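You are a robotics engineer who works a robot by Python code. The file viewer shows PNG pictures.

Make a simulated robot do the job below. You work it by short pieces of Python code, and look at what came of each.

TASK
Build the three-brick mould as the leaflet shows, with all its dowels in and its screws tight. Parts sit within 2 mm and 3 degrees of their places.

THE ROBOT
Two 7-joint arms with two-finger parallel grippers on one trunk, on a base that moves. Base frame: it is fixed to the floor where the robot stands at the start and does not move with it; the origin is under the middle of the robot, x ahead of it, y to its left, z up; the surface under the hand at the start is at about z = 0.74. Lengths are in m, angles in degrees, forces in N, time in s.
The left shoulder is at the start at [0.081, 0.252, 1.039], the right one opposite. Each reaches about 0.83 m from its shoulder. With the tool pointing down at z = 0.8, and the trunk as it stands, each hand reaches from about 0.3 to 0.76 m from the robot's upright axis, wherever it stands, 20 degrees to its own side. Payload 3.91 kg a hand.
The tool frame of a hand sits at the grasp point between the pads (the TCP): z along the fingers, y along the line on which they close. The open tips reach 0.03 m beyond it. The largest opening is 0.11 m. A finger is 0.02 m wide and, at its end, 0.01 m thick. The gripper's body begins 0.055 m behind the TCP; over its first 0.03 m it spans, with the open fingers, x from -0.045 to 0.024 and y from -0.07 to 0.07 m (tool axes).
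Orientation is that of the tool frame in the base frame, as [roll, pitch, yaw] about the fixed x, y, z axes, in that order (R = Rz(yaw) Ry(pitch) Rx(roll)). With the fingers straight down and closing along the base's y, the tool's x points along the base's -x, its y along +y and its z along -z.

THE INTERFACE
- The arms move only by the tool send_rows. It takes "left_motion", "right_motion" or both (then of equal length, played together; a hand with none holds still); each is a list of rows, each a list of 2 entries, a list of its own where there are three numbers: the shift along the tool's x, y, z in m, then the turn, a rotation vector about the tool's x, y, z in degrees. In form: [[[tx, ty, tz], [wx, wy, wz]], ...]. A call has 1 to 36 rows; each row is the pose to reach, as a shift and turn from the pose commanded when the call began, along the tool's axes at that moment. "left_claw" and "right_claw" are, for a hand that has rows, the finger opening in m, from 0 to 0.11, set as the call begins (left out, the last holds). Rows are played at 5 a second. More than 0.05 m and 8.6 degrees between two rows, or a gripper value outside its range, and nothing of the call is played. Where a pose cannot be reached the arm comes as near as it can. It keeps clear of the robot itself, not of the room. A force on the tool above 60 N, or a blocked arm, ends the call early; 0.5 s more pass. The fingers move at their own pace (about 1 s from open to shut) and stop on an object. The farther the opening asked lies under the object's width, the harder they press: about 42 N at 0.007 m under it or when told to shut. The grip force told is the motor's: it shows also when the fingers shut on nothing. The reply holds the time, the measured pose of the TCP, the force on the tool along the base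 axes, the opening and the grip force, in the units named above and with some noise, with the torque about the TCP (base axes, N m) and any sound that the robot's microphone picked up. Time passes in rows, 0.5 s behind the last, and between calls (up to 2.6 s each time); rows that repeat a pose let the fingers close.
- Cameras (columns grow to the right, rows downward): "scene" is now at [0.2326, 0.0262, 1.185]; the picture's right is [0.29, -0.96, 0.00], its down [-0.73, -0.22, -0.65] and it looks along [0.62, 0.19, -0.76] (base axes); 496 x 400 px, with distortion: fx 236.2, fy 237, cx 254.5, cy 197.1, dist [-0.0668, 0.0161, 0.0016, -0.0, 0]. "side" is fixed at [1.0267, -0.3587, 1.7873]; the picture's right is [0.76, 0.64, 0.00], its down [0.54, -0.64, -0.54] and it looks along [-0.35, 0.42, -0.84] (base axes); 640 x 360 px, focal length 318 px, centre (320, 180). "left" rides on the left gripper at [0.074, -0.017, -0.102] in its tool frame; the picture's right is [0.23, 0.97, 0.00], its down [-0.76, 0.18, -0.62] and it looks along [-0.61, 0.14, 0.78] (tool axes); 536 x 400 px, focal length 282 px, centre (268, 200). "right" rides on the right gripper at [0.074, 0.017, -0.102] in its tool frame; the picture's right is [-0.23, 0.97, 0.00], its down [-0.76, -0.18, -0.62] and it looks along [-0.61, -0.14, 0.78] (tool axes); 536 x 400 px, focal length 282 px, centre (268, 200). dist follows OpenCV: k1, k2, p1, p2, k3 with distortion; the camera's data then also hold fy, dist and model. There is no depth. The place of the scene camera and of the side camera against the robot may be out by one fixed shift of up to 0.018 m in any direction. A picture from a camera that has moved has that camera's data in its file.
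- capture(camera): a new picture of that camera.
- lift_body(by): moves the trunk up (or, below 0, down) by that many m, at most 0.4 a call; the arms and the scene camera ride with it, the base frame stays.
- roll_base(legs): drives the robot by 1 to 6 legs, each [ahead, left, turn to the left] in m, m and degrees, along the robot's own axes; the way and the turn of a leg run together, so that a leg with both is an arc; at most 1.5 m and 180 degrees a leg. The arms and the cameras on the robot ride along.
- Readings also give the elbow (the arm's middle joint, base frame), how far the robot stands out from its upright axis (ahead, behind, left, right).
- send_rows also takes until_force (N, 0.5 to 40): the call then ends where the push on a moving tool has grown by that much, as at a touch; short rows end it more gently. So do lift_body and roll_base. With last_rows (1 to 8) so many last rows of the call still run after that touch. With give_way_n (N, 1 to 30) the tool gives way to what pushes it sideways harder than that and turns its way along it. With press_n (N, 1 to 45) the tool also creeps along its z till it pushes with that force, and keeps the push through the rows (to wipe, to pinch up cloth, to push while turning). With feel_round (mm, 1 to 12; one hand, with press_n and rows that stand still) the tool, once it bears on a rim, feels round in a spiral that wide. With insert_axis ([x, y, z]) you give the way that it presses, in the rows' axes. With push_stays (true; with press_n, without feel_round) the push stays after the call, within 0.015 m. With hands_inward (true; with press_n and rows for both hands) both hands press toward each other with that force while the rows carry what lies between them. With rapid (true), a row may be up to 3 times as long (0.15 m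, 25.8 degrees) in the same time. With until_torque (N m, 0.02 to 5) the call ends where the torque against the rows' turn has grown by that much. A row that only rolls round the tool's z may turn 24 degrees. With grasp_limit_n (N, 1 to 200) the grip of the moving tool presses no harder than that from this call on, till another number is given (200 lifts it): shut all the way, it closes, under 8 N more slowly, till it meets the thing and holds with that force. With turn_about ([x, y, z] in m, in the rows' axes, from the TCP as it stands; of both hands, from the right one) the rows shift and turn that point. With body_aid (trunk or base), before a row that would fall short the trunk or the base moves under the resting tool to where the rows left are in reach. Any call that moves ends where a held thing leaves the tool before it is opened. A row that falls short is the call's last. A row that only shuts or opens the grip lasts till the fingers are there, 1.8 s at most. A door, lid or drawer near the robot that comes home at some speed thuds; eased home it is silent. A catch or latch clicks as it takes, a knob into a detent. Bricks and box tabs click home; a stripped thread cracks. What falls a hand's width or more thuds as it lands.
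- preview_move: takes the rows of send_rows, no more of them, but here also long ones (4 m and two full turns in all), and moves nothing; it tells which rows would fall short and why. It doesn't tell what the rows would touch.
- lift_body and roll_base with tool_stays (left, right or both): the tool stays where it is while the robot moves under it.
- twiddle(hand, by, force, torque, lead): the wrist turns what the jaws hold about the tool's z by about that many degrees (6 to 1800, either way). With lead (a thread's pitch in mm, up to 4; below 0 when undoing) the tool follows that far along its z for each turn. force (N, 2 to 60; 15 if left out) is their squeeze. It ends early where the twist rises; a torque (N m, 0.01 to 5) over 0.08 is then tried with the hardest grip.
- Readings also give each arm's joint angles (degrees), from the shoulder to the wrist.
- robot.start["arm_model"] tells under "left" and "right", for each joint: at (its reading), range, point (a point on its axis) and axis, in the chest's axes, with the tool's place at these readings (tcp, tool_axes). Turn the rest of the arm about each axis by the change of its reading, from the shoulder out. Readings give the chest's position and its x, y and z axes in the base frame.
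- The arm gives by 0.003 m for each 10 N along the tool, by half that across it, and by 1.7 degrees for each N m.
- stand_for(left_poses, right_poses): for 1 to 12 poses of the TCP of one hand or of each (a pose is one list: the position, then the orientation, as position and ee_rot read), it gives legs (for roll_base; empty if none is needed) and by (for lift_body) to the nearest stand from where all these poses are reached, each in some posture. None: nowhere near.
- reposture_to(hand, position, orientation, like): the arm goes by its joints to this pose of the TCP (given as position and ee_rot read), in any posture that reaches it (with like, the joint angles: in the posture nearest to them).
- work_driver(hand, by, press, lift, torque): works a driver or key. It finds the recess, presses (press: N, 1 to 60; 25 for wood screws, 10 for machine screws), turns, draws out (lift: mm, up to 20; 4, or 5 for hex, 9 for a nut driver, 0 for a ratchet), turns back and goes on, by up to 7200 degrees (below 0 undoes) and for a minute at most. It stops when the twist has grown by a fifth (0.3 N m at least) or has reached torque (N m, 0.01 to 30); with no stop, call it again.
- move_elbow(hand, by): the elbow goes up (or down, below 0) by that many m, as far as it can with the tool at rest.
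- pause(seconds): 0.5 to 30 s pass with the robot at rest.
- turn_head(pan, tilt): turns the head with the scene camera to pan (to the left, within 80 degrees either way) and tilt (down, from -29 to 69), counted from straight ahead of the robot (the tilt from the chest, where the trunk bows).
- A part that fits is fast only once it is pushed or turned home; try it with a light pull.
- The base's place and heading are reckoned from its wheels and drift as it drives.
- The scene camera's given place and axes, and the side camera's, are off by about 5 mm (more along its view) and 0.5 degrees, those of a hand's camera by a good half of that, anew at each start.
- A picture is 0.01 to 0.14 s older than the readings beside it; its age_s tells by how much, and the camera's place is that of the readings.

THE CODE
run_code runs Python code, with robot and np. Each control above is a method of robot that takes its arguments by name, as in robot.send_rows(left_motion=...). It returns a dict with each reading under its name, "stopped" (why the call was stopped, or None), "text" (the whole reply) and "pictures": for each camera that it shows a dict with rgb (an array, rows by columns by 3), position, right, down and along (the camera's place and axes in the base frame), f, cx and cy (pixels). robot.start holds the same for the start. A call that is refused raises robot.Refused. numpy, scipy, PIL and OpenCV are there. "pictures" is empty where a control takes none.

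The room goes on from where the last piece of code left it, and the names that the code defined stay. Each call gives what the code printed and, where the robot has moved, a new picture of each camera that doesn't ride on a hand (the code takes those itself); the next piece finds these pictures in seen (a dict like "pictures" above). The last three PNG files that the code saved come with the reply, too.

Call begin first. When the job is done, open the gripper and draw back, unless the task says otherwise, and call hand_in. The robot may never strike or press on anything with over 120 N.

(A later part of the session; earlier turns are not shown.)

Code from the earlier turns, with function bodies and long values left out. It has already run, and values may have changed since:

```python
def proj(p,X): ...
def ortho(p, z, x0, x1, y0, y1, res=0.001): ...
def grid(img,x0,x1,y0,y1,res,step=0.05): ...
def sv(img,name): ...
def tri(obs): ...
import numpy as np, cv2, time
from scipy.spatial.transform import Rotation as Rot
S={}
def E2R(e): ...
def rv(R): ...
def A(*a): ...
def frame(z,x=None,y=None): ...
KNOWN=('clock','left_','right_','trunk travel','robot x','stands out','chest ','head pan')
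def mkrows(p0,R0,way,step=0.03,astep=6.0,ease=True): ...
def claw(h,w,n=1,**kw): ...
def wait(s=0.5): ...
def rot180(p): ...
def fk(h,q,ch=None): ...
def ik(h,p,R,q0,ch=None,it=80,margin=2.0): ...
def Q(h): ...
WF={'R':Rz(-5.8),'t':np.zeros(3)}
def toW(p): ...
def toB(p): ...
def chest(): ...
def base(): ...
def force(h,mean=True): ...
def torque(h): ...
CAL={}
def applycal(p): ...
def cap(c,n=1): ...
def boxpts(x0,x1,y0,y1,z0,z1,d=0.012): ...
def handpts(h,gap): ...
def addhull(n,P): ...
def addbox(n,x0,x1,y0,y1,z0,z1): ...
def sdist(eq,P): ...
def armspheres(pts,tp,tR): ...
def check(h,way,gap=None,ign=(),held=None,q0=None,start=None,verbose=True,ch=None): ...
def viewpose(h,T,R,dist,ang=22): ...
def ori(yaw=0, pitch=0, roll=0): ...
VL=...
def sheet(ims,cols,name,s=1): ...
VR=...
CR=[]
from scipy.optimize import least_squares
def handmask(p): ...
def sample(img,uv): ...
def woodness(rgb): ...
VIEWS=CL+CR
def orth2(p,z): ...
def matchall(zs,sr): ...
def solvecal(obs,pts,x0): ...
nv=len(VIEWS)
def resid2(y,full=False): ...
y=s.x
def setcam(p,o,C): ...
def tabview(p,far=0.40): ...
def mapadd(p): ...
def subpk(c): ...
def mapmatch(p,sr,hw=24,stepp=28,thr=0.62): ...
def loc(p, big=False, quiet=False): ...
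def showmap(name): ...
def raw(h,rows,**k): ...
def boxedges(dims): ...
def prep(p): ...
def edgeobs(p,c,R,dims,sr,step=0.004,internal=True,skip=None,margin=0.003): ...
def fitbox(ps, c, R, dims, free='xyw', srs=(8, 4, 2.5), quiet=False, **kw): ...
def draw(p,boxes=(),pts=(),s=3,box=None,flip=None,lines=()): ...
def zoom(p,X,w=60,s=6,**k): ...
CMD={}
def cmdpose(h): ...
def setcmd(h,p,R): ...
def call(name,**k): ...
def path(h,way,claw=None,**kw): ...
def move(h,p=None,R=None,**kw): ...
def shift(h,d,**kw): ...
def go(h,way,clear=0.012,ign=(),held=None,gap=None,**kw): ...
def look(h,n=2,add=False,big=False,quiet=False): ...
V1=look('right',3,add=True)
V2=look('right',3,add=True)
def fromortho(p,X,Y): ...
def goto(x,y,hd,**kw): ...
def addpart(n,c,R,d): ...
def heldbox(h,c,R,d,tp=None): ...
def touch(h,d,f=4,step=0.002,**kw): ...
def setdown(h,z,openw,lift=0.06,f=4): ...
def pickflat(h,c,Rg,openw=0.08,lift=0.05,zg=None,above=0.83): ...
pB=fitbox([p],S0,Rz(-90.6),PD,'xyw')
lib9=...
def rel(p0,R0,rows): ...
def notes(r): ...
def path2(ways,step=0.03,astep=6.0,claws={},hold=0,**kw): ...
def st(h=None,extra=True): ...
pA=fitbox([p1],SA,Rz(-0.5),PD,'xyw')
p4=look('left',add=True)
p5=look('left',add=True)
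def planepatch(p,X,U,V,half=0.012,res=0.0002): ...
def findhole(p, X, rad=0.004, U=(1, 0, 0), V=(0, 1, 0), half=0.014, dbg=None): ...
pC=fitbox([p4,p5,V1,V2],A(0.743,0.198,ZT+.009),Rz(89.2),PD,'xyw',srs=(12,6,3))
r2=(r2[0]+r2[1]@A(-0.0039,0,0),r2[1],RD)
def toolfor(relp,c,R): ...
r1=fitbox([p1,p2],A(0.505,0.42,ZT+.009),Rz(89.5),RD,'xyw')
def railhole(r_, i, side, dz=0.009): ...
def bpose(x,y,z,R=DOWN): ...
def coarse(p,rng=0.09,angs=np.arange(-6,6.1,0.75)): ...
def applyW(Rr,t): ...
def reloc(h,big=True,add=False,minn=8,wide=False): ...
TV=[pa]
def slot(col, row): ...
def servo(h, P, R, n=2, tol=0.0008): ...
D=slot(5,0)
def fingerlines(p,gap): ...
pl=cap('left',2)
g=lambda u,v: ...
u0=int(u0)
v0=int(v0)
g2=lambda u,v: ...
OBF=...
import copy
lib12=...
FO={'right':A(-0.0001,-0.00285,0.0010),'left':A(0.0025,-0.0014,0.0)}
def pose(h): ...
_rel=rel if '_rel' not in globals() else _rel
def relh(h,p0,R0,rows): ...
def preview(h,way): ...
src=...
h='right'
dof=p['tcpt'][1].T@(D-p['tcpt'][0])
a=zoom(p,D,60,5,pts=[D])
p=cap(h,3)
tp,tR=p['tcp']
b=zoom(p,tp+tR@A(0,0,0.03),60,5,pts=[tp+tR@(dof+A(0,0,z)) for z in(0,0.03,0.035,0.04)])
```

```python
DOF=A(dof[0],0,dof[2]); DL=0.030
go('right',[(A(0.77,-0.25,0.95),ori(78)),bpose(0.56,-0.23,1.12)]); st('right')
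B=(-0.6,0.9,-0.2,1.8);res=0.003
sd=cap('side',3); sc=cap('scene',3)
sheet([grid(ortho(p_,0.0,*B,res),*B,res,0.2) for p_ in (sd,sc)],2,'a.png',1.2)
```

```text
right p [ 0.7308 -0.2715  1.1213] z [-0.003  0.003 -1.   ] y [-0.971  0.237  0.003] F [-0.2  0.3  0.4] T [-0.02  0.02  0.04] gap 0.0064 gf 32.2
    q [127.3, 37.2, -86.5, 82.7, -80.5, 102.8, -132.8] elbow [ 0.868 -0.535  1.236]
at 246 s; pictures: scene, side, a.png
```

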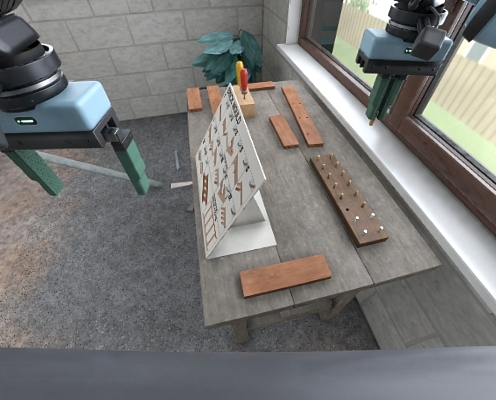

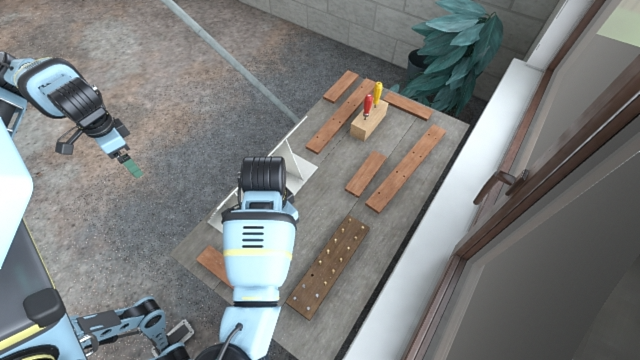

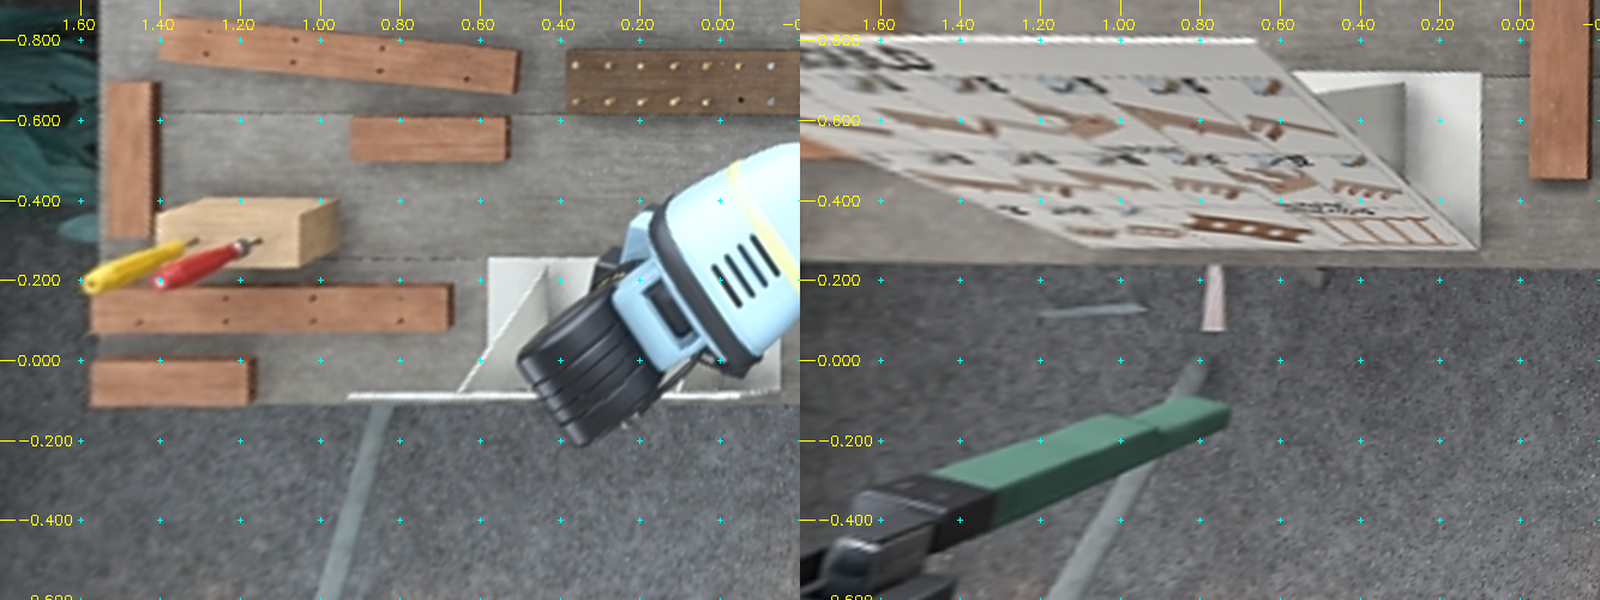

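```python
def towork(X=-0.02,Y=0.55):
    b=base()
    goto(0.08,-0.72,b[2]); goto(0.08,-0.72,0); goto(X,Y,0); print('base',base())
def totray(X=0.38,Y=-0.78,hd=75):
    b=base()
    goto(0.06,-0.72,b[2]); goto(0.06,-0.72,hd); goto(X,Y,hd); print('base',base())
towork()
go('right',[(A(0.45,0.33,1.08),ori(0))])
p=reloc('right',wide=True); print(base())
sv(draw(p,[r1,pB,pA,pC,r2],s=2),'a.png')
```

```text
>> stops so far: 1
Traceback (most recent call last):
  File "code43", line 8, in <module>
    towork()
    ~~~~~~^^
  File "code43", line 4, in towork
    goto(0.08,-0.72,b[2]); goto(0.08,-0.72,0); goto(X,Y,0); print('base',base())
                                               ~~~~^^^^^^^
RuntimeError: base stopped: stopped in leg 1: the robot was blocked (the scanner: something stands in the base's way); the commanded pose is now the measured one
at 267 s; pictures: scene, side
```

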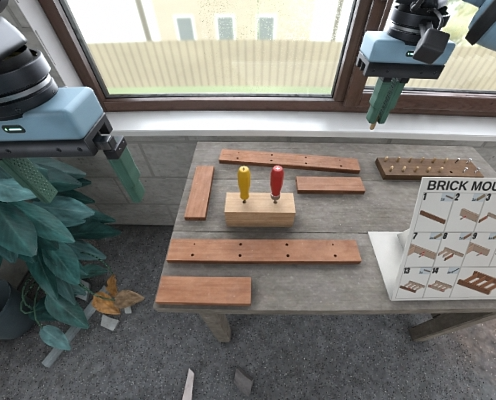

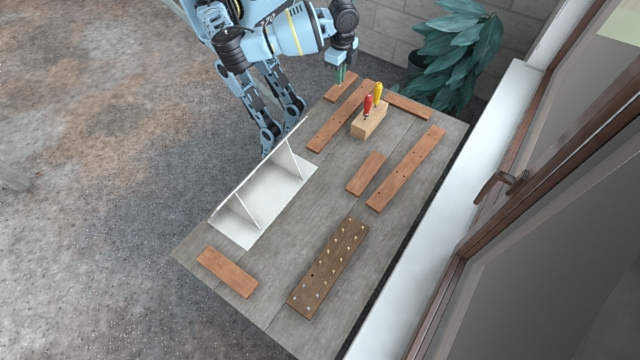

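```python
print(S['text']); print(base())
go('right',[(A(0.45,0.33,1.08),ori(0))])
p=reloc('right',wide=True); print(base())
go('left',[bpose(0.36,0.30,1.10,ori(-90,-10,0))]); pl=cap('left',2)
call('turn_head',pan=60,tilt=60); sc=cap('scene',2)
sheet([rot180(pl)],1,'a.png',2)
B=(-0.6,0.6,0.2,1.4);res=0.002
sheet([grid(ortho(p_,0.0,*B,res),*B,res,0.2) for p_ in (pl,sc)],2,'b.png',1.2)
```

```text
clock: 267.3
left_position: [0.3354, 0.6851, 1.1195]
left_ee_rot: [180.0, -0.2, -174.9]
left_force: [0.4, 0.4, -0.9]
left_torque: [-0.01, 0.03, -0.05]
left_finger_gap: 0.1095
left_grip_force: 0.1
left_joint angles: [130.6, 47.4, -82.6, 122.2, 110.9, -100.3, 77.5]
left_elbow: [0.2183, 0.9627, 1.2449]
right_position: [0.545, 0.2805, 1.1208]
right_ee_rot: [179.8, -0.1, -175.3]
right_force: [-0.6, -0.1, -0.3]
right_torque: [0.0, 0.01, -0.02]
right_finger_gap: 0.0064
right_grip_force: 32.7
right_joint angles: [127.3, 37.0, -86.5, 82.4, -80.4, 102.9, -133.0]
right_elbow: [0.3386, 0.0656, 1.2354]
trunk travel left (down, up): [-0.429, 0.085]
robot x, y, heading: [-0.0286, 0.4586, 5.3]
stands out: [0.609, 0.28, 0.544, 0.499]
chest position: [0.0081, 0.4658, 1.177]
chest axes: [[0.913, 0.081, -0.3998], [-0.0883, 0.9961, 0.0], [0.3983, 0.0353, 0.9166]]
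head pan, tilt: [0.0, 50.1]
stops so far: 1
stopped in leg 1: the robot was blocked (the scanner: something stands in the base's way); the commanded pose is now the measured one
[-0.0272  0.469   1.678 ]
  >> stops so far: 1
  coarse z 26.9 ang -1.50 [ 48. -20.  -0.]
  loc right n 229 inl 215 med 0.10 d [-0.76 -0.42 -0.19 -0.07 -0.05  0.34]
[0.0218 0.4603 0.5196]
  >> stops so far: 1
  >> stops so far: 1
at 274 s; pictures: scene, side, a.png, b.png
```

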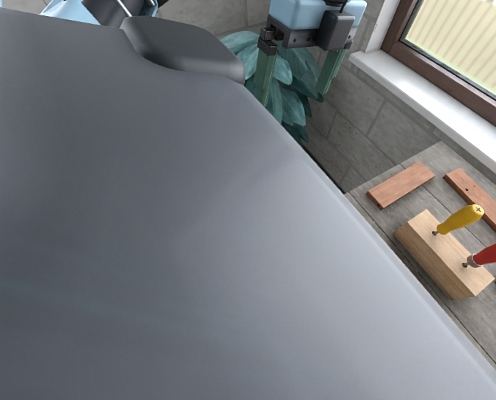

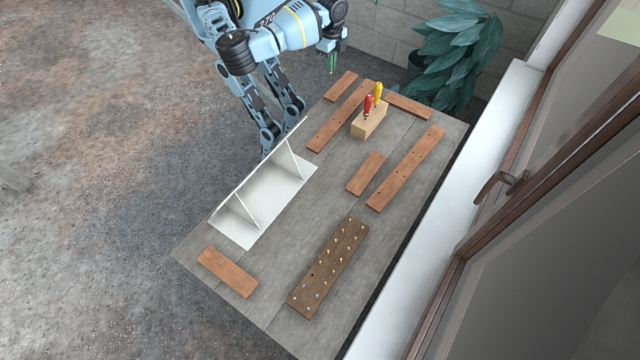

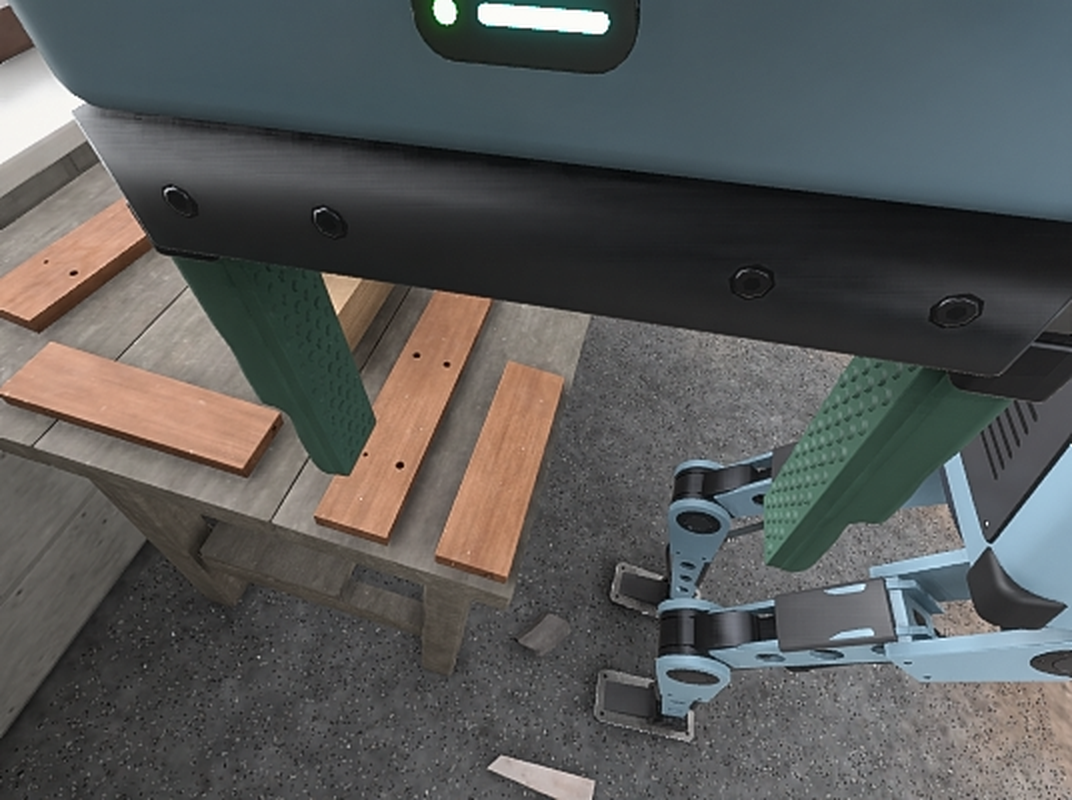

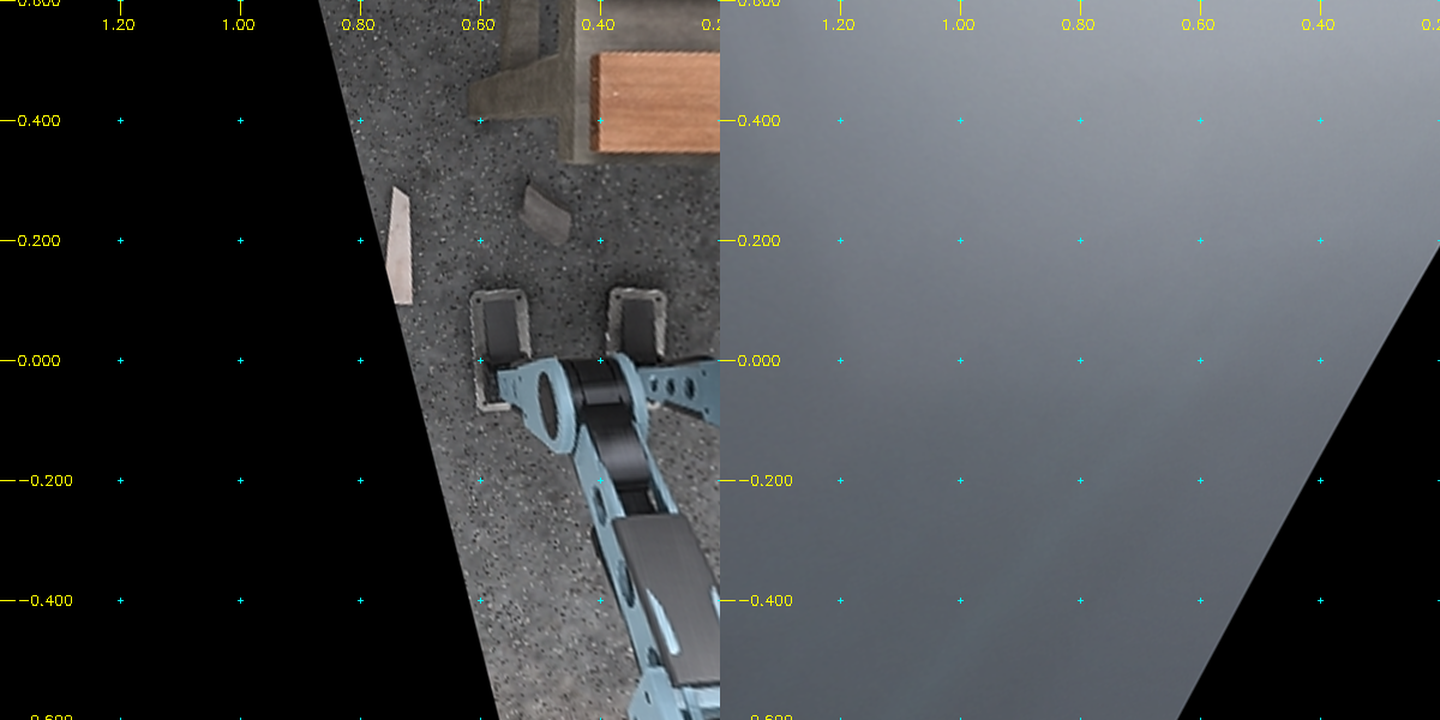

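```python
KNOWN=KNOWN+('stops so far',)
call('turn_head',pan=0,tilt=50)
go('left',[bpose(0.34,0.36,1.10,ori(-20))])
H=railhole(r1,0,1); Rg=ori(20)
print(preview('right',[(A(0.47,0.50,1.0),Rg),(A(H[0],H[1],0.84),Rg)]))
check('right',[(A(0.47,0.50,1.0),Rg),(A(H[0],H[1],0.80),Rg)])
```

```text
every row is in reach
  check right ikfail 0 q [  97.  -15. -102.   55.  -99.   75. -127.] [('r1/fing', 0.012), ('table/fing', 0.03), ('block/body', 0.038), ('pB/fing', 0.04)]
at 279 s; pictures: scene, side
```

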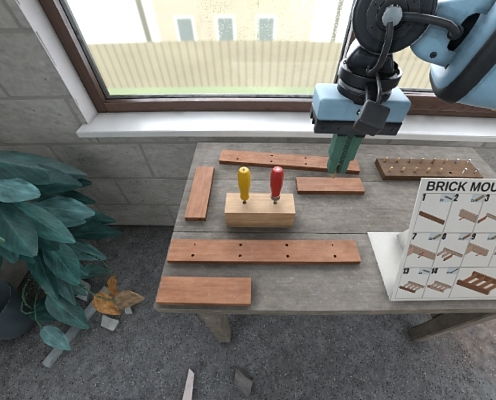

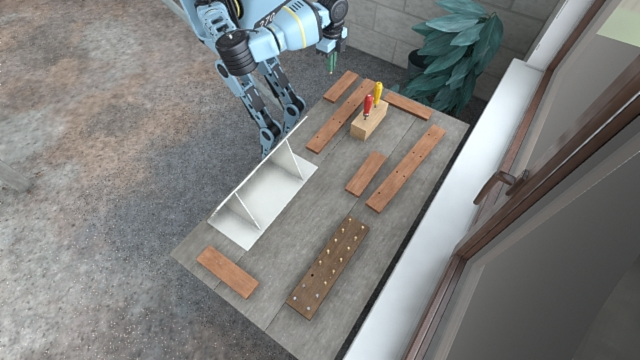

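```python
h='right'
def hoverpose(H,R,tip,up): return H+A(0,0,up)-R@tip
TIP=DOF+A(0,0,DL)
go(h,[(A(0.47,0.50,1.0),Rg),(A(H[0],H[1],0.87),Rg),(hoverpose(H,Rg,TIP,0.024),Rg)]); st(h)
def aim(h,H,R,tip,up=0.024,n=3,rad=0.004,show=None,finder=None):
    # average the hole's place relative to the commanded pose over n small moves
    E=[];ims=[]
    for i in range(n):
        if i:
            pc,Rc=cmdpose(h); move(h,pc+A(0,0,0.002*(-1)**i),Rc,hold=1)
        p=cap(h,2); tp,tR=p['tcp']; f=(finder or findhole)(p,H,rad)
        if f is None: sv(zoom(p,H,70,5,pts=[H]),'fail.png'); raise RuntimeError('hole not seen')
        e=f[0]-(tp+tR@tip); E.append(e[:2]); H=A(f[0][0],f[0][1],H[2])
        print('  hole',f[0],'d %.1f q %.2f'%(f[1]*2000,f[2]),'hole-tip',(e*1000).round(1),'tilt',rv(R@tR.T).round(2))
        ims.append(zoom(p,H,50,5,pts=[f[0],tp+tR@tip]))
    if show: sheet(ims,len(ims),show)
    return np.mean(E,0),H
e,H=aim(h,H,Rg,TIP,show='a.png'); print(e)
```

```text
right p [0.4888 0.6061 0.8291] z [ 0.003  0.001 -1.   ] y [-0.346  0.938 -0.   ] F [-0.6  0.1  0.4] T [ 0.01 -0.02 -0.01] gap 0.0064 gf 32.0
    q [99.7, -15.3, -101.4, 56.9, -96.8, 76.5, -125.6] elbow [0.381 0.33  1.098]
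  hole [0.4886 0.6072 0.7576] d 7.5 q 0.79 hole-tip [  0.6   1.3 -24.5] tilt [-0.07  0.19 -0.22]
  hole [0.4897 0.6075 0.7576] d 7.6 q 0.80 hole-tip [  2.1   2.1 -22.5] tilt [ 0.    0.   -0.12]
  hole [0.4884 0.6071 0.7576] d 7.5 q 0.79 hole-tip [  1.1   2.2 -22.4] tilt [ 0.    0.   -0.12]
[0.0013 0.0019]
at 283 s; pictures: scene, side, a.png
```

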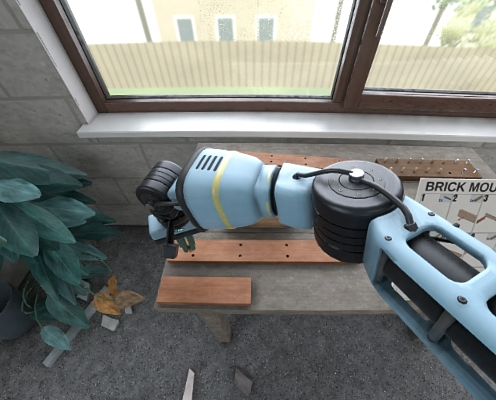

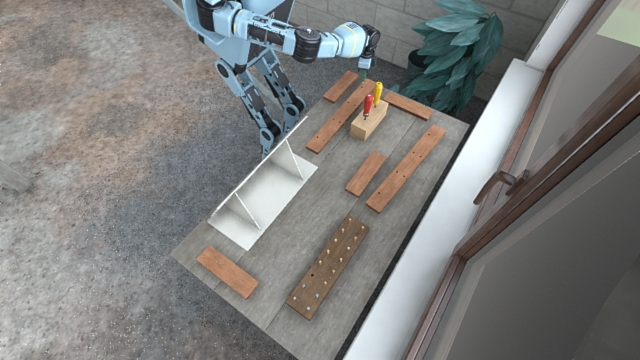

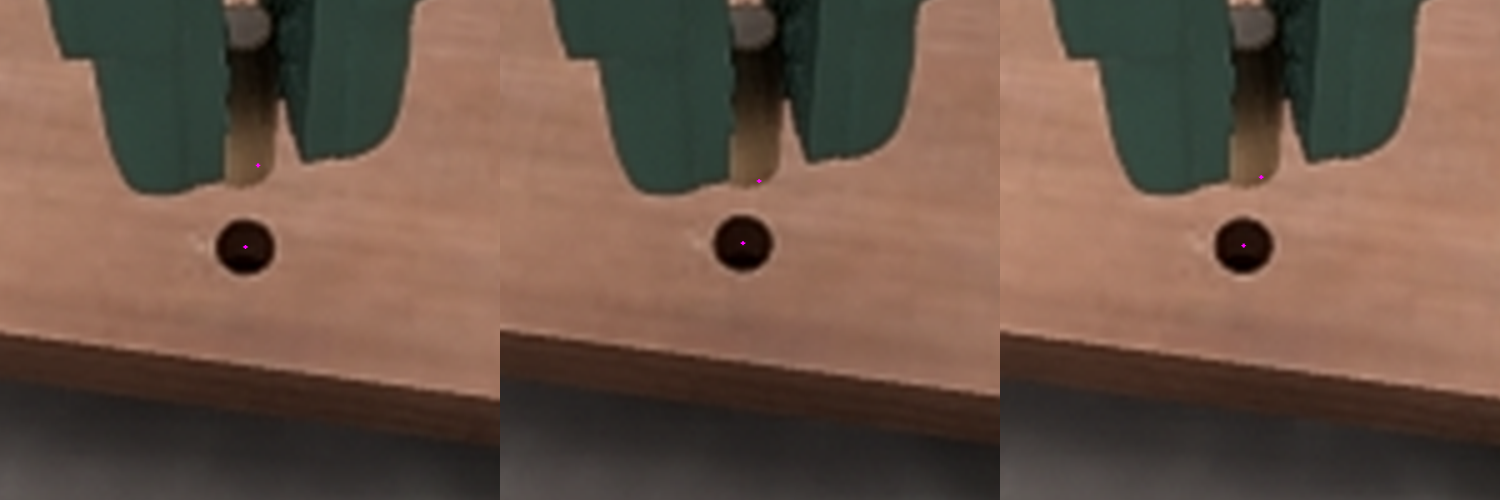

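```python
for hh,idx in(('left',range(0,11)),('right',range(11,23))):
    a=np.array([VIEWS[i]['tcp'][1].T@(VIEWS[i]['position']-VIEWS[i]['tcp'][0]) for i in idx])*1000
    b=np.array([VIEWS[i]['tcp'][1].T@(VIEWS[i]['raw'][0]-VIEWS[i]['tcp'][0]) for i in idx])*1000
    ra=np.array([rv(VIEWS[i]['tcp'][1].T@VIEWS[i]['C']@(VIEWS[idx[0]]['tcp'][1].T@VIEWS[idx[0]]['C']).T) for i in idx])
    rb=np.array([rv(VIEWS[i]['tcp'][1].T@np.stack(VIEWS[i]['raw'][1:],1)@(VIEWS[idx[0]]['tcp'][1].T@np.stack(VIEWS[idx[0]]['raw'][1:],1)).T) for i in idx])
    print(hh,'true cam in read tool',a.mean(0),'sd',a.std(0),'rot sd',ra.std(0)); print('   given cam in read tool',b.mean(0),'sd',b.std(0),'rot sd',rb.std(0))
    print('   true-given sd',(a-b).std(0))
    tg=VL if hh=='left' else VR
    c_=np.array([tg[i-idx[0]][1].T@(VIEWS[i]['position']-tg[i-idx[0]][0]) for i in idx])*1000; print('   true cam in target tool',c_.mean(0),c_.std(0))
```

```text
left true cam in read tool [  75.9399  -14.2498 -104.3759] sd [1.4559 0.9872 0.2885] rot sd [0.0744 0.0715 0.0592]
   given cam in read tool [  73.1848  -17.9331 -102.6898] sd [1.6109 1.2207 0.6164] rot sd [0.088  0.0691 0.0803]
   true-given sd [0.5685 0.4349 0.7692]
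   true cam in target tool [  75.9039  -14.1486 -104.6719] [1.2003 1.4649 0.8122]
right true cam in read tool [  71.2608   16.2847 -100.8326] sd [1.0833 0.4437 0.4291] rot sd [0.0517 0.0768 0.0661]
   given cam in read tool [  72.5152   16.4729 -102.5243] sd [1.113  0.6505 0.6158] rot sd [0.0546 0.0889 0.0778]
   true-given sd [0.3529 0.5397 0.4484]
   true cam in target tool [  71.191    16.2861 -100.8263] [1.2919 0.6635 0.6577]
at 283 s; pictures: none, as the robot has not moved
```

```python
for hh,idx in(('left',range(0,11)),('right',range(11,23))):
    tg=VL if hh=='left' else VR
    for nm,fn in(('true-read',lambda i:VIEWS[i]['position']-VIEWS[i]['tcp'][0]),('given-read',lambda i:VIEWS[i]['raw'][0]-VIEWS[i]['tcp'][0]),('true-target',lambda i:VIEWS[i]['position']-tg[i-idx[0]][0])):
        Aa=np.vstack([np.c_[VIEWS[i]['tcp'][1],np.eye(3)] for i in idx]); bb=np.concatenate([fn(i) for i in idx])*1000
        x_,res_,_,_=np.linalg.lstsq(Aa,bb,rcond=None); sg=np.sqrt(res_[0]/(len(bb)-6)); rr=(bb-Aa@x_).reshape(-1,3)
        print(hh,nm,x_.round(2),'rms',rr.std(0).round(2),'sd',(sg*np.sqrt(np.diag(np.linalg.inv(Aa.T@Aa)))).round(2))
for nm,L in(('CR0',[CR[0]]),('V',[V1,V2]),('p45',[p4,p5]),('TV',TV)):
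    for pp in L: print(nm,pp['cam'],(pp['tcp'][1].T@(pp['raw'][0]-pp['tcp'][0])*1000).round(1),'yaw',round(np.degrees(np.arctan2(-pp['tcp'][1][0,1],pp['tcp'][1][1,1]))))
```

```text
left true-read [  76.24  -12.84 -104.7     0.19   -2.01   -0.24] rms [0.89 0.53 0.4 ] sd [0.32 0.31 0.87 0.31 0.31 0.87]
left given-read [  73.35  -16.6  -102.83    0.01   -1.88   -0.06] rms [1.32 0.59 0.83] sd [0.48 0.46 1.31 0.47 0.47 1.31]
left true-target [  76.26  -12.44 -105.98    0.29   -2.35   -1.23] rms [0.57 0.97 0.74] sd [0.39 0.38 1.06 0.38 0.38 1.06]
right true-read [  71.39   17.32 -100.77    0.24   -1.22    0.04] rms [0.85 0.44 0.41] sd [0.37 0.35 0.96 0.36 0.35 0.96]
right given-read [  72.95   17.59 -102.26    0.6    -1.3     0.25] rms [0.85 0.61 0.57] sd [0.42 0.4  1.1  0.41 0.4  1.1 ]
right true-target [  71.41   17.45 -100.07    0.29   -1.44    0.74] rms [0.72 0.76 0.82] sd [0.47 0.44 1.22 0.46 0.44 1.23]
CR0 right [  71.8   16.3 -102.8] yaw 0
V right [  71.    16.2 -102.5] yaw 0
V right [  73.7   18.4 -103.8] yaw 0
p45 left [  73.2  -17.8 -102.7] yaw -60
p45 left [  73.4  -16.2 -102.1] yaw -90
TV right [  75.2   14.3 -103.1] yaw 87
TV right [  73.2   18.7 -102.9] yaw 80
TV right [  73.4   17.9 -102.9] yaw 70
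TV right [  73.1   15.9 -101.4] yaw 80
TV right [  74.    17.1 -102.4] yaw 80
at 283 s; pictures: none, as the robot has not moved
```

```python
CAMF={}
for hh,idx,pos in(('left',range(0,11),A(76.2,-12.8,-104.7)),('right',range(11,23),A(71.4,17.3,-100.8))):
    CAMF[hh]=[pos/1000,Rot.from_matrix([VIEWS[i]['tcp'][1].T@VIEWS[i]['C'] for i in idx]).mean().as_matrix()]
def camtool(p):
    c,Rc=CAMF[p['cam']]; R=p['C']@Rc.T; return p['position']-R@c,R
for hh,O in OBF.items():
    def f(x):
        o=[]
        for pp,sx,yy,uv in O:
            tp,tR=camtool(pp); o+=list(proj(pp,tp+tR@(A(sx*x[3],yy+np.sign(yy)*x[4],0.03)+x[:3]))[0]-uv)
        return np.r_[o,(x[4]-0.0008)*(100 if hh=='right' else 3000)]
    s=least_squares(f,[0,0,0,0.01,0]); print(hh,s.x*1000,s.fun.round(2))
lib14 = r'''
FO={'left':np.zeros(3),'right':np.zeros(3)}
BIAS={'left':A(0.0002,-0.0020,0),'right':A(0.0002,-0.0012,0)}
def pose(h): return toW(S[h+'_position'])+BIAS[h],WF['R']@E2R(S[h+'_ee_rot'])
def camtool(p):
    c,Rc=CAMF[p['cam']]; R=p['C']@Rc.T; return p['position']-R@c,R
_cap=cap if '_cap' not in globals() else _cap
def cap(c,n=1):
    p=_cap(c,n)
    if c in CAMF: p['tcp']=camtool(p)
    return p
'''
open('lib14.py','w').write(lib14); exec(lib14); CMD.clear()
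p=cap('right',3); tp,tR=p['tcp']
th=np.linspace(0,2*np.pi,16)
def cylpts(p,top,L=0.03,r=0.004):
    tp,tR=p['tcp']; return [tp+tR@(top+A(rr*np.cos(t),rr*np.sin(t),z)) for t in th for rr,z in((r-0.0012,0),(r,L-0.0012))]
sheet([zoom(p,tp+tR@A(0,0,.035),30,12,pts=cylpts(p,A(x_,0,0.017))) for x_ in(0,0.001)]+[zoom(p,tp+tR@A(0,0,.035),30,12)],3,'a.png',0.75)
```

```text
right [-0.2197 -0.2437 -0.1075  9.8689  1.0843] [-0.29  0.09  0.69  1.78  0.02 -0.12  0.16  1.09  0.07  0.33 -0.57 -0.18 -0.02 -3.1   0.03]
left [-0.1145  0.4373 -1.2182 10.0217  0.8   ] [ 0.22  0.66 -0.03 -1.8  -0.15 -0.44 -0.02  1.46  0.  ]
at 283 s; pictures: a.png
```

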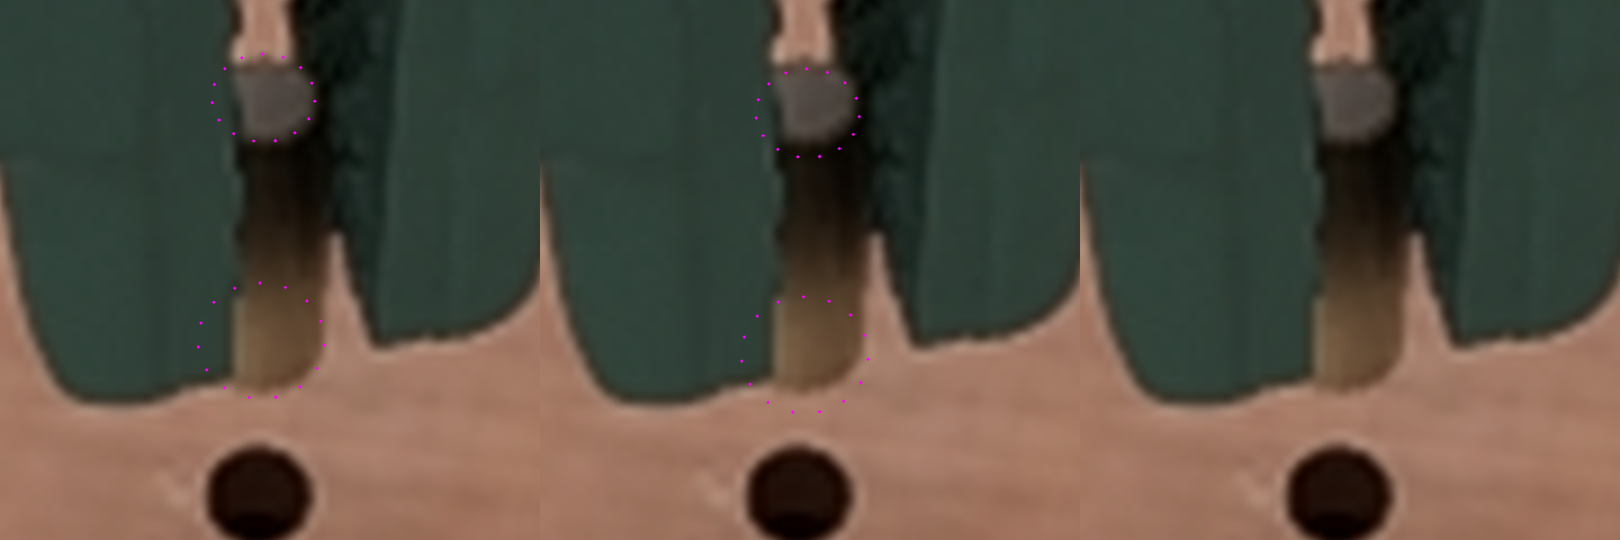

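```python
TIP=A(0,0,0.047)
e,H=aim(h,H,Rg,TIP,n=3); print(e)
pc,Rc=cmdpose(h)
P=A(pc[0]+e[0],pc[1]+e[1],H[2]+TIP[2]+0.004)
move(h,P,Rg,step=0.006)
r=move(h,P-A(0,0,0.012),Rg,step=0.001,until_force=5); wait(0.6); st(h)
print('depth',(H[2]+TIP[2]-pose(h)[0][2])*1000)
p=cap(h,2); sv(zoom(p,H,50,8,pts=[H]),'a.png')
```

```text
hole [0.4884 0.6071 0.7576] d 7.5 q 0.80 hole-tip [  1.    0.2 -25. ] tilt [-0.14  0.14 -0.22]
  hole [0.4885 0.608  0.7576] d 7.6 q 0.80 hole-tip [  1.1   0.4 -23.7] tilt [-0.04  0.07 -0.12]
  hole [0.4892 0.6072 0.7576] d 7.5 q 0.80 hole-tip [  0.9   0.1 -24.9] tilt [-0.1   0.15 -0.16]
[0.001  0.0002]
  stopped: stopped in row 13 (right hand): the force on the tool changed by as much as was asked
right p [0.4889 0.6066 0.8012] z [ 0. -0. -1.] y [-0.344  0.939 -0.   ] F [-0.3  0.1 -0.6] T [-0.05 -0.01  0.01] gap 0.0064 gf 32.0
    q [96.6, -16.6, -103.0, 52.8, -98.0, 74.1, -127.5] elbow [0.373 0.336 1.08 ]
depth 3.4000000000002917
at 289 s; pictures: scene, side, a.png
```

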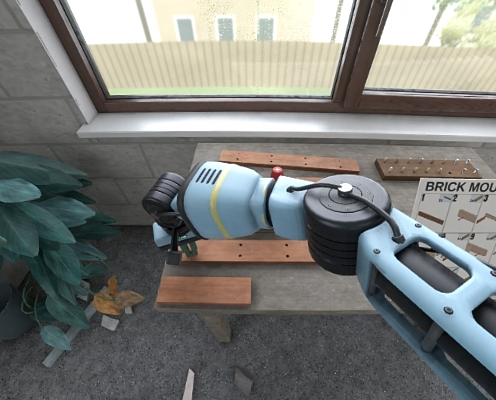

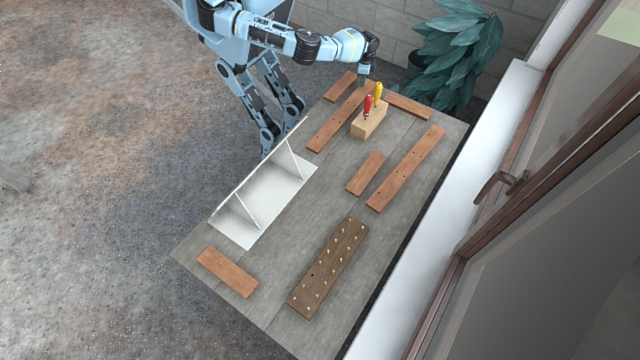

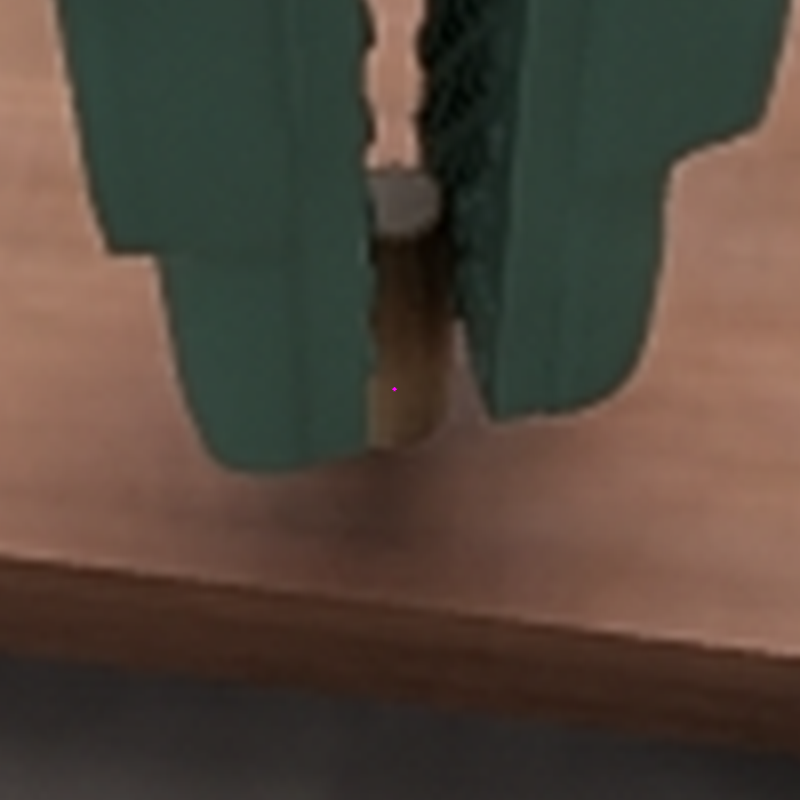

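```python
def press(h,F,n=8,**kw):
    r=call('send_rows',**{h+'_motion':[[[0,0,0],[0,0,0]]]*n},press_n=F,**kw); CMD[h]=None
    if r['stopped']: print('  stopped:',r['stopped'])
    return r
ims=[]
for F in(12,20,28):
    press(h,F); st(h,False); print('   depth',round((H[2]+TIP[2]-pose(h)[0][2])*1000,1))
    p=cap(h,2); tp,tR=p['tcp']; ims.append(zoom(p,tp+tR@A(0,0,.03),40,6,pts=cylpts(p,A(0,0,0.017))[::2]))
sheet(ims,3,'a.png')
```

```text
right p [0.4884 0.6075 0.7973] z [ 0.001 -0.002 -1.   ] y [-0.344  0.939 -0.002] F [-0.9 -2.  10.1] T [-0.09  0.04 -0.01] gap 0.0064 gf 32.0
   depth 7.3
right p [0.4888 0.6065 0.7931] z [ 0.003  0.001 -1.   ] y [-0.344  0.939  0.   ] F [-1.8 -3.1 16.7] T [-0.07  0.07  0.  ] gap 0.0064 gf 32.1
   depth 11.5
right p [0.4897 0.6087 0.7873] z [ 0.005  0.002 -1.   ] y [-0.344  0.939  0.   ] F [-0.7 -1.9 23.8] T [-0.07  0.04  0.  ] gap 0.0064 gf 32.7
   depth 17.3
at 295 s; pictures: scene, side, a.png
```

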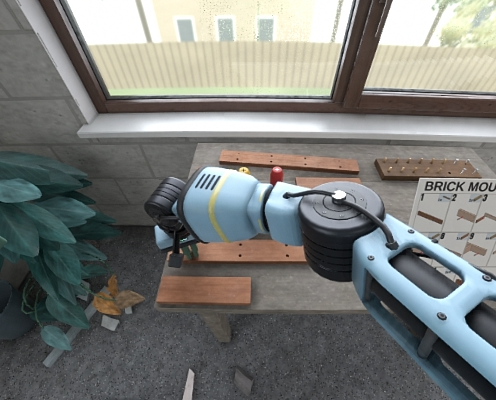

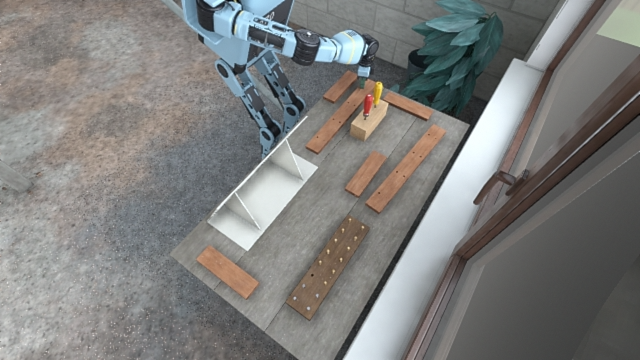

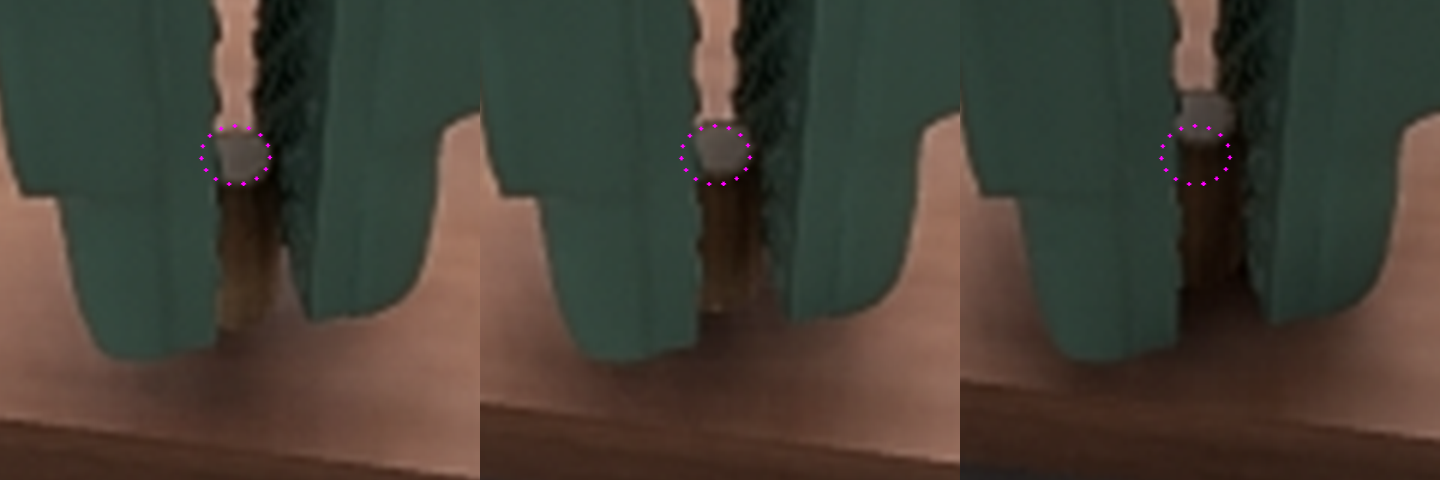

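```python
claw(h,0.022,2); shift(h,[0,0,0.035],step=0.008); st(h,False)
p=cap(h,2); a=zoom(p,H,50,6,pts=[H,H+A(0,0,.018)])
claw(h,0.0,2); st(h,False)
def zread(h,n=1): return pose(h)[0][2]
# reference: rail top
move(h,A(H[0]+0.012,H[1]-0.035,0.815),Rg,step=0.01); move(h,A(H[0]+0.012,H[1]-0.035,0.793),Rg,step=0.01)
r=shift(h,[0,0,-0.012],step=0.001,until_force=4); press(h,8,5); z0=zread(h); print('rail touch',z0,force(h))
move(h,A(H[0]+0.012,H[1]-0.035,0.815),Rg,step=0.01); move(h,A(H[0],H[1],0.815),Rg,step=0.01)
r=shift(h,[0,0,-0.016],step=0.001,until_force=4)
for F in(8,20,30,40,8):
    press(h,F,6); print(F,force(h).round(1),'above rail',round((zread(h)-z0)*1000,1))
move(h,A(H[0],H[1],0.84),Rg,step=0.01,claw=0.04)
p=cap(h,2); b=zoom(p,H,50,6,pts=[H,H+A(0,0,.018)]); sheet([a,b],2,'a.png')
```

```text
!! right off its aim by [ -1.2  -1.8 -13.9] 0.2 F [-0.7 -0.9 -0.2]
right p [0.4895 0.606  0.8101] z [ 0.002  0.001 -1.   ] y [-0.346  0.938  0.   ] F [-0.7 -0.9 -0.2] T [ 0.01 -0.    0.02] gap 0.0222 gf 0.0
right p [0.4897 0.606  0.8103] z [ 0.003  0.001 -1.   ] y [-0.344  0.939  0.   ] F [-0.2 -0.1 -0.2] T [ 0.    0.   -0.04] gap 0.0 gf 29.8
  !! right off its aim by [ -2.3  -1.4 -15. ] 0.4 F [ 0.4 -0.1  0.6]
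  stopped: stopped in row 4 (right hand): the force on the tool changed by as much as was asked
rail touch 0.7876999999999997 [ 0.7659 -2.0008  7.4   ]
  stopped: stopped in row 8 (right hand): the force on the tool changed by as much as was asked
8 [-0.4 -1.8  7.6] above rail 20.7
20 [-1.4 -3.2 18.2] above rail 19.1
30 [-2.2 -5.  27.2] above rail 18.8
40 [-3.3 -7.2 38.8] above rail 18.7
8 [-1.2 -1.8 12.5] above rail 19.0
  !! right off its aim by [ 0.5 -2.  -4.3] 0.2 F [-0.4 -0.6  0.2]
at 316 s; pictures: scene, side, a.png
```

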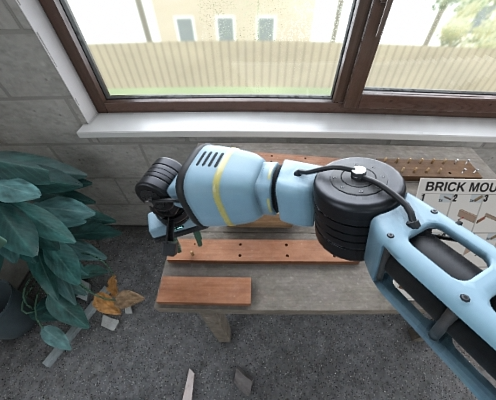

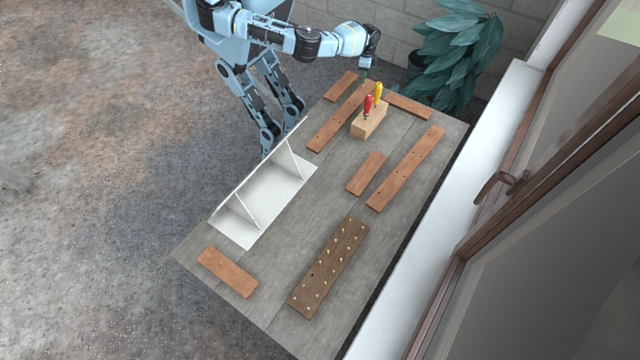

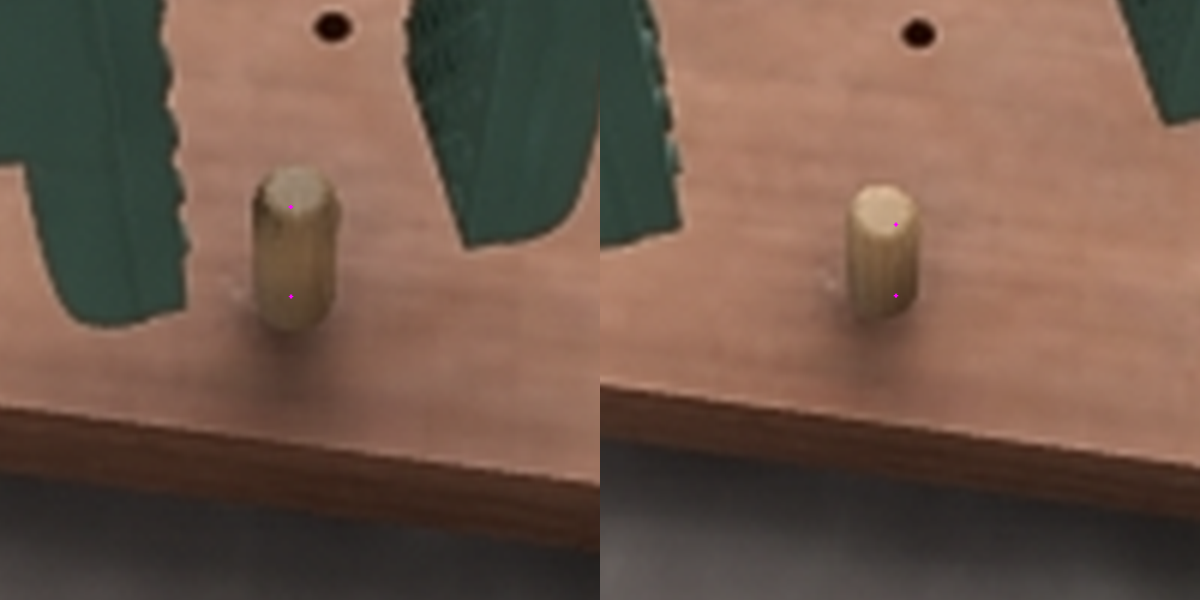

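```python
src=open('lib13.py').read().replace("""if e>0.004+F*0.0003 or a>2.5: print('  !!',h,'off its aim by',((p-pc)*1000).round(1),round(a,1),'F',force(h).round(1))""",
"""if e>0.003+F*0.0004 or a>2.5:
                print('  !!',h,'off its aim by',((p-pc)*1000).round(1),round(a,1),'F',force(h).round(1))
                if F<5: CMD[h]=None""")
exec(src); open('lib13.py','w').write(src)
def press(h,F,n=8,**kw):
    r=call('send_rows',**{h+'_motion':[[[0,0,0],[0,0,0]]]*n},press_n=F,**kw)
    p,R=pose(h); f=R.T@force(h); setcmd(h,p-R@(f*A(0.00015,0.00015,0.0003)),R)
    if r['stopped']: print('  stopped:',r['stopped'])
    return r
CMD.clear()
go('right',[(A(0.46,0.55,0.95),ori(10)),(A(0.42,0.30,1.08),ori(0))],claw=0.11)
PV=[]
for P,R in [(A(0.36,0.72,1.0),ori(45,25,25)),(A(0.33,0.72,0.92),ori(45,25,25)),(A(0.42,0.70,0.96),ori(45,25,25))]:
    go('left',[(P,R)]); PV.append(cap('left',2))
sift=cv2.SIFT_create(contrastThreshold=0.01); PP=[]
KD=[sift.detectAndCompute(cv2.resize(cv2.cvtColor(p['rgb'],cv2.COLOR_RGB2GRAY),None,fx=2,fy=2),None) for p in PV]
for i,j in((0,1),(0,2),(1,2)):
    for m,n in cv2.BFMatcher().knnMatch(KD[i][1],KD[j][1],k=2):
        if m.distance<0.75*n.distance:
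            a=np.array(KD[i][0][m.queryIdx].pt)/2-.25;b=np.array(KD[j][0][m.trainIdx].pt)/2-.25
            if np.linalg.norm(a-b)<2: continue
            X,e=tri([(PV[i],*a),(PV[j],*b)])
            if max(e)<0.003 and X[2]>0.2 and X[1]>0.72 and X[0]<1.0 and X[1]<1.7: PP.append(X)
PP=np.array(PP); print(len(PP)); print(PP[np.argsort(PP[:,1])[:25]].round(2).tolist()); print('top',PP[np.argsort(-PP[:,2])[:8]].round(2).tolist()); print('front',PP[np.argsort(PP[:,0])[:8]].round(2).tolist())
sheet([rot180(p) for p in PV],3,'a.png')
```

```text
check left ikfail 10 q [ 112.   47.  -94.  144.   66. -115.  133.] [('plant/fing', 0.144), ('plant/arm', 0.16), ('block/fing', 0.165), ('drivers/fing', 0.188)]
left hand would fall short: row 2, 3 (row 2: joint 4 at its end (1 is at the shoulder); short by 0.036 m and 17.0 degrees; the last pose is in reach with the trunk moved by -0.35 m; with body_aid the robot looks for a place from which the rows are in reach)
Traceback (most recent call last):
  File "code53", line 16, in <module>
    go('left',[(P,R)]); PV.append(cap('left',2))
    ~~^^^^^^^^^^^^^^^^
RuntimeError: path not clear
at 319 s; pictures: scene, side
```

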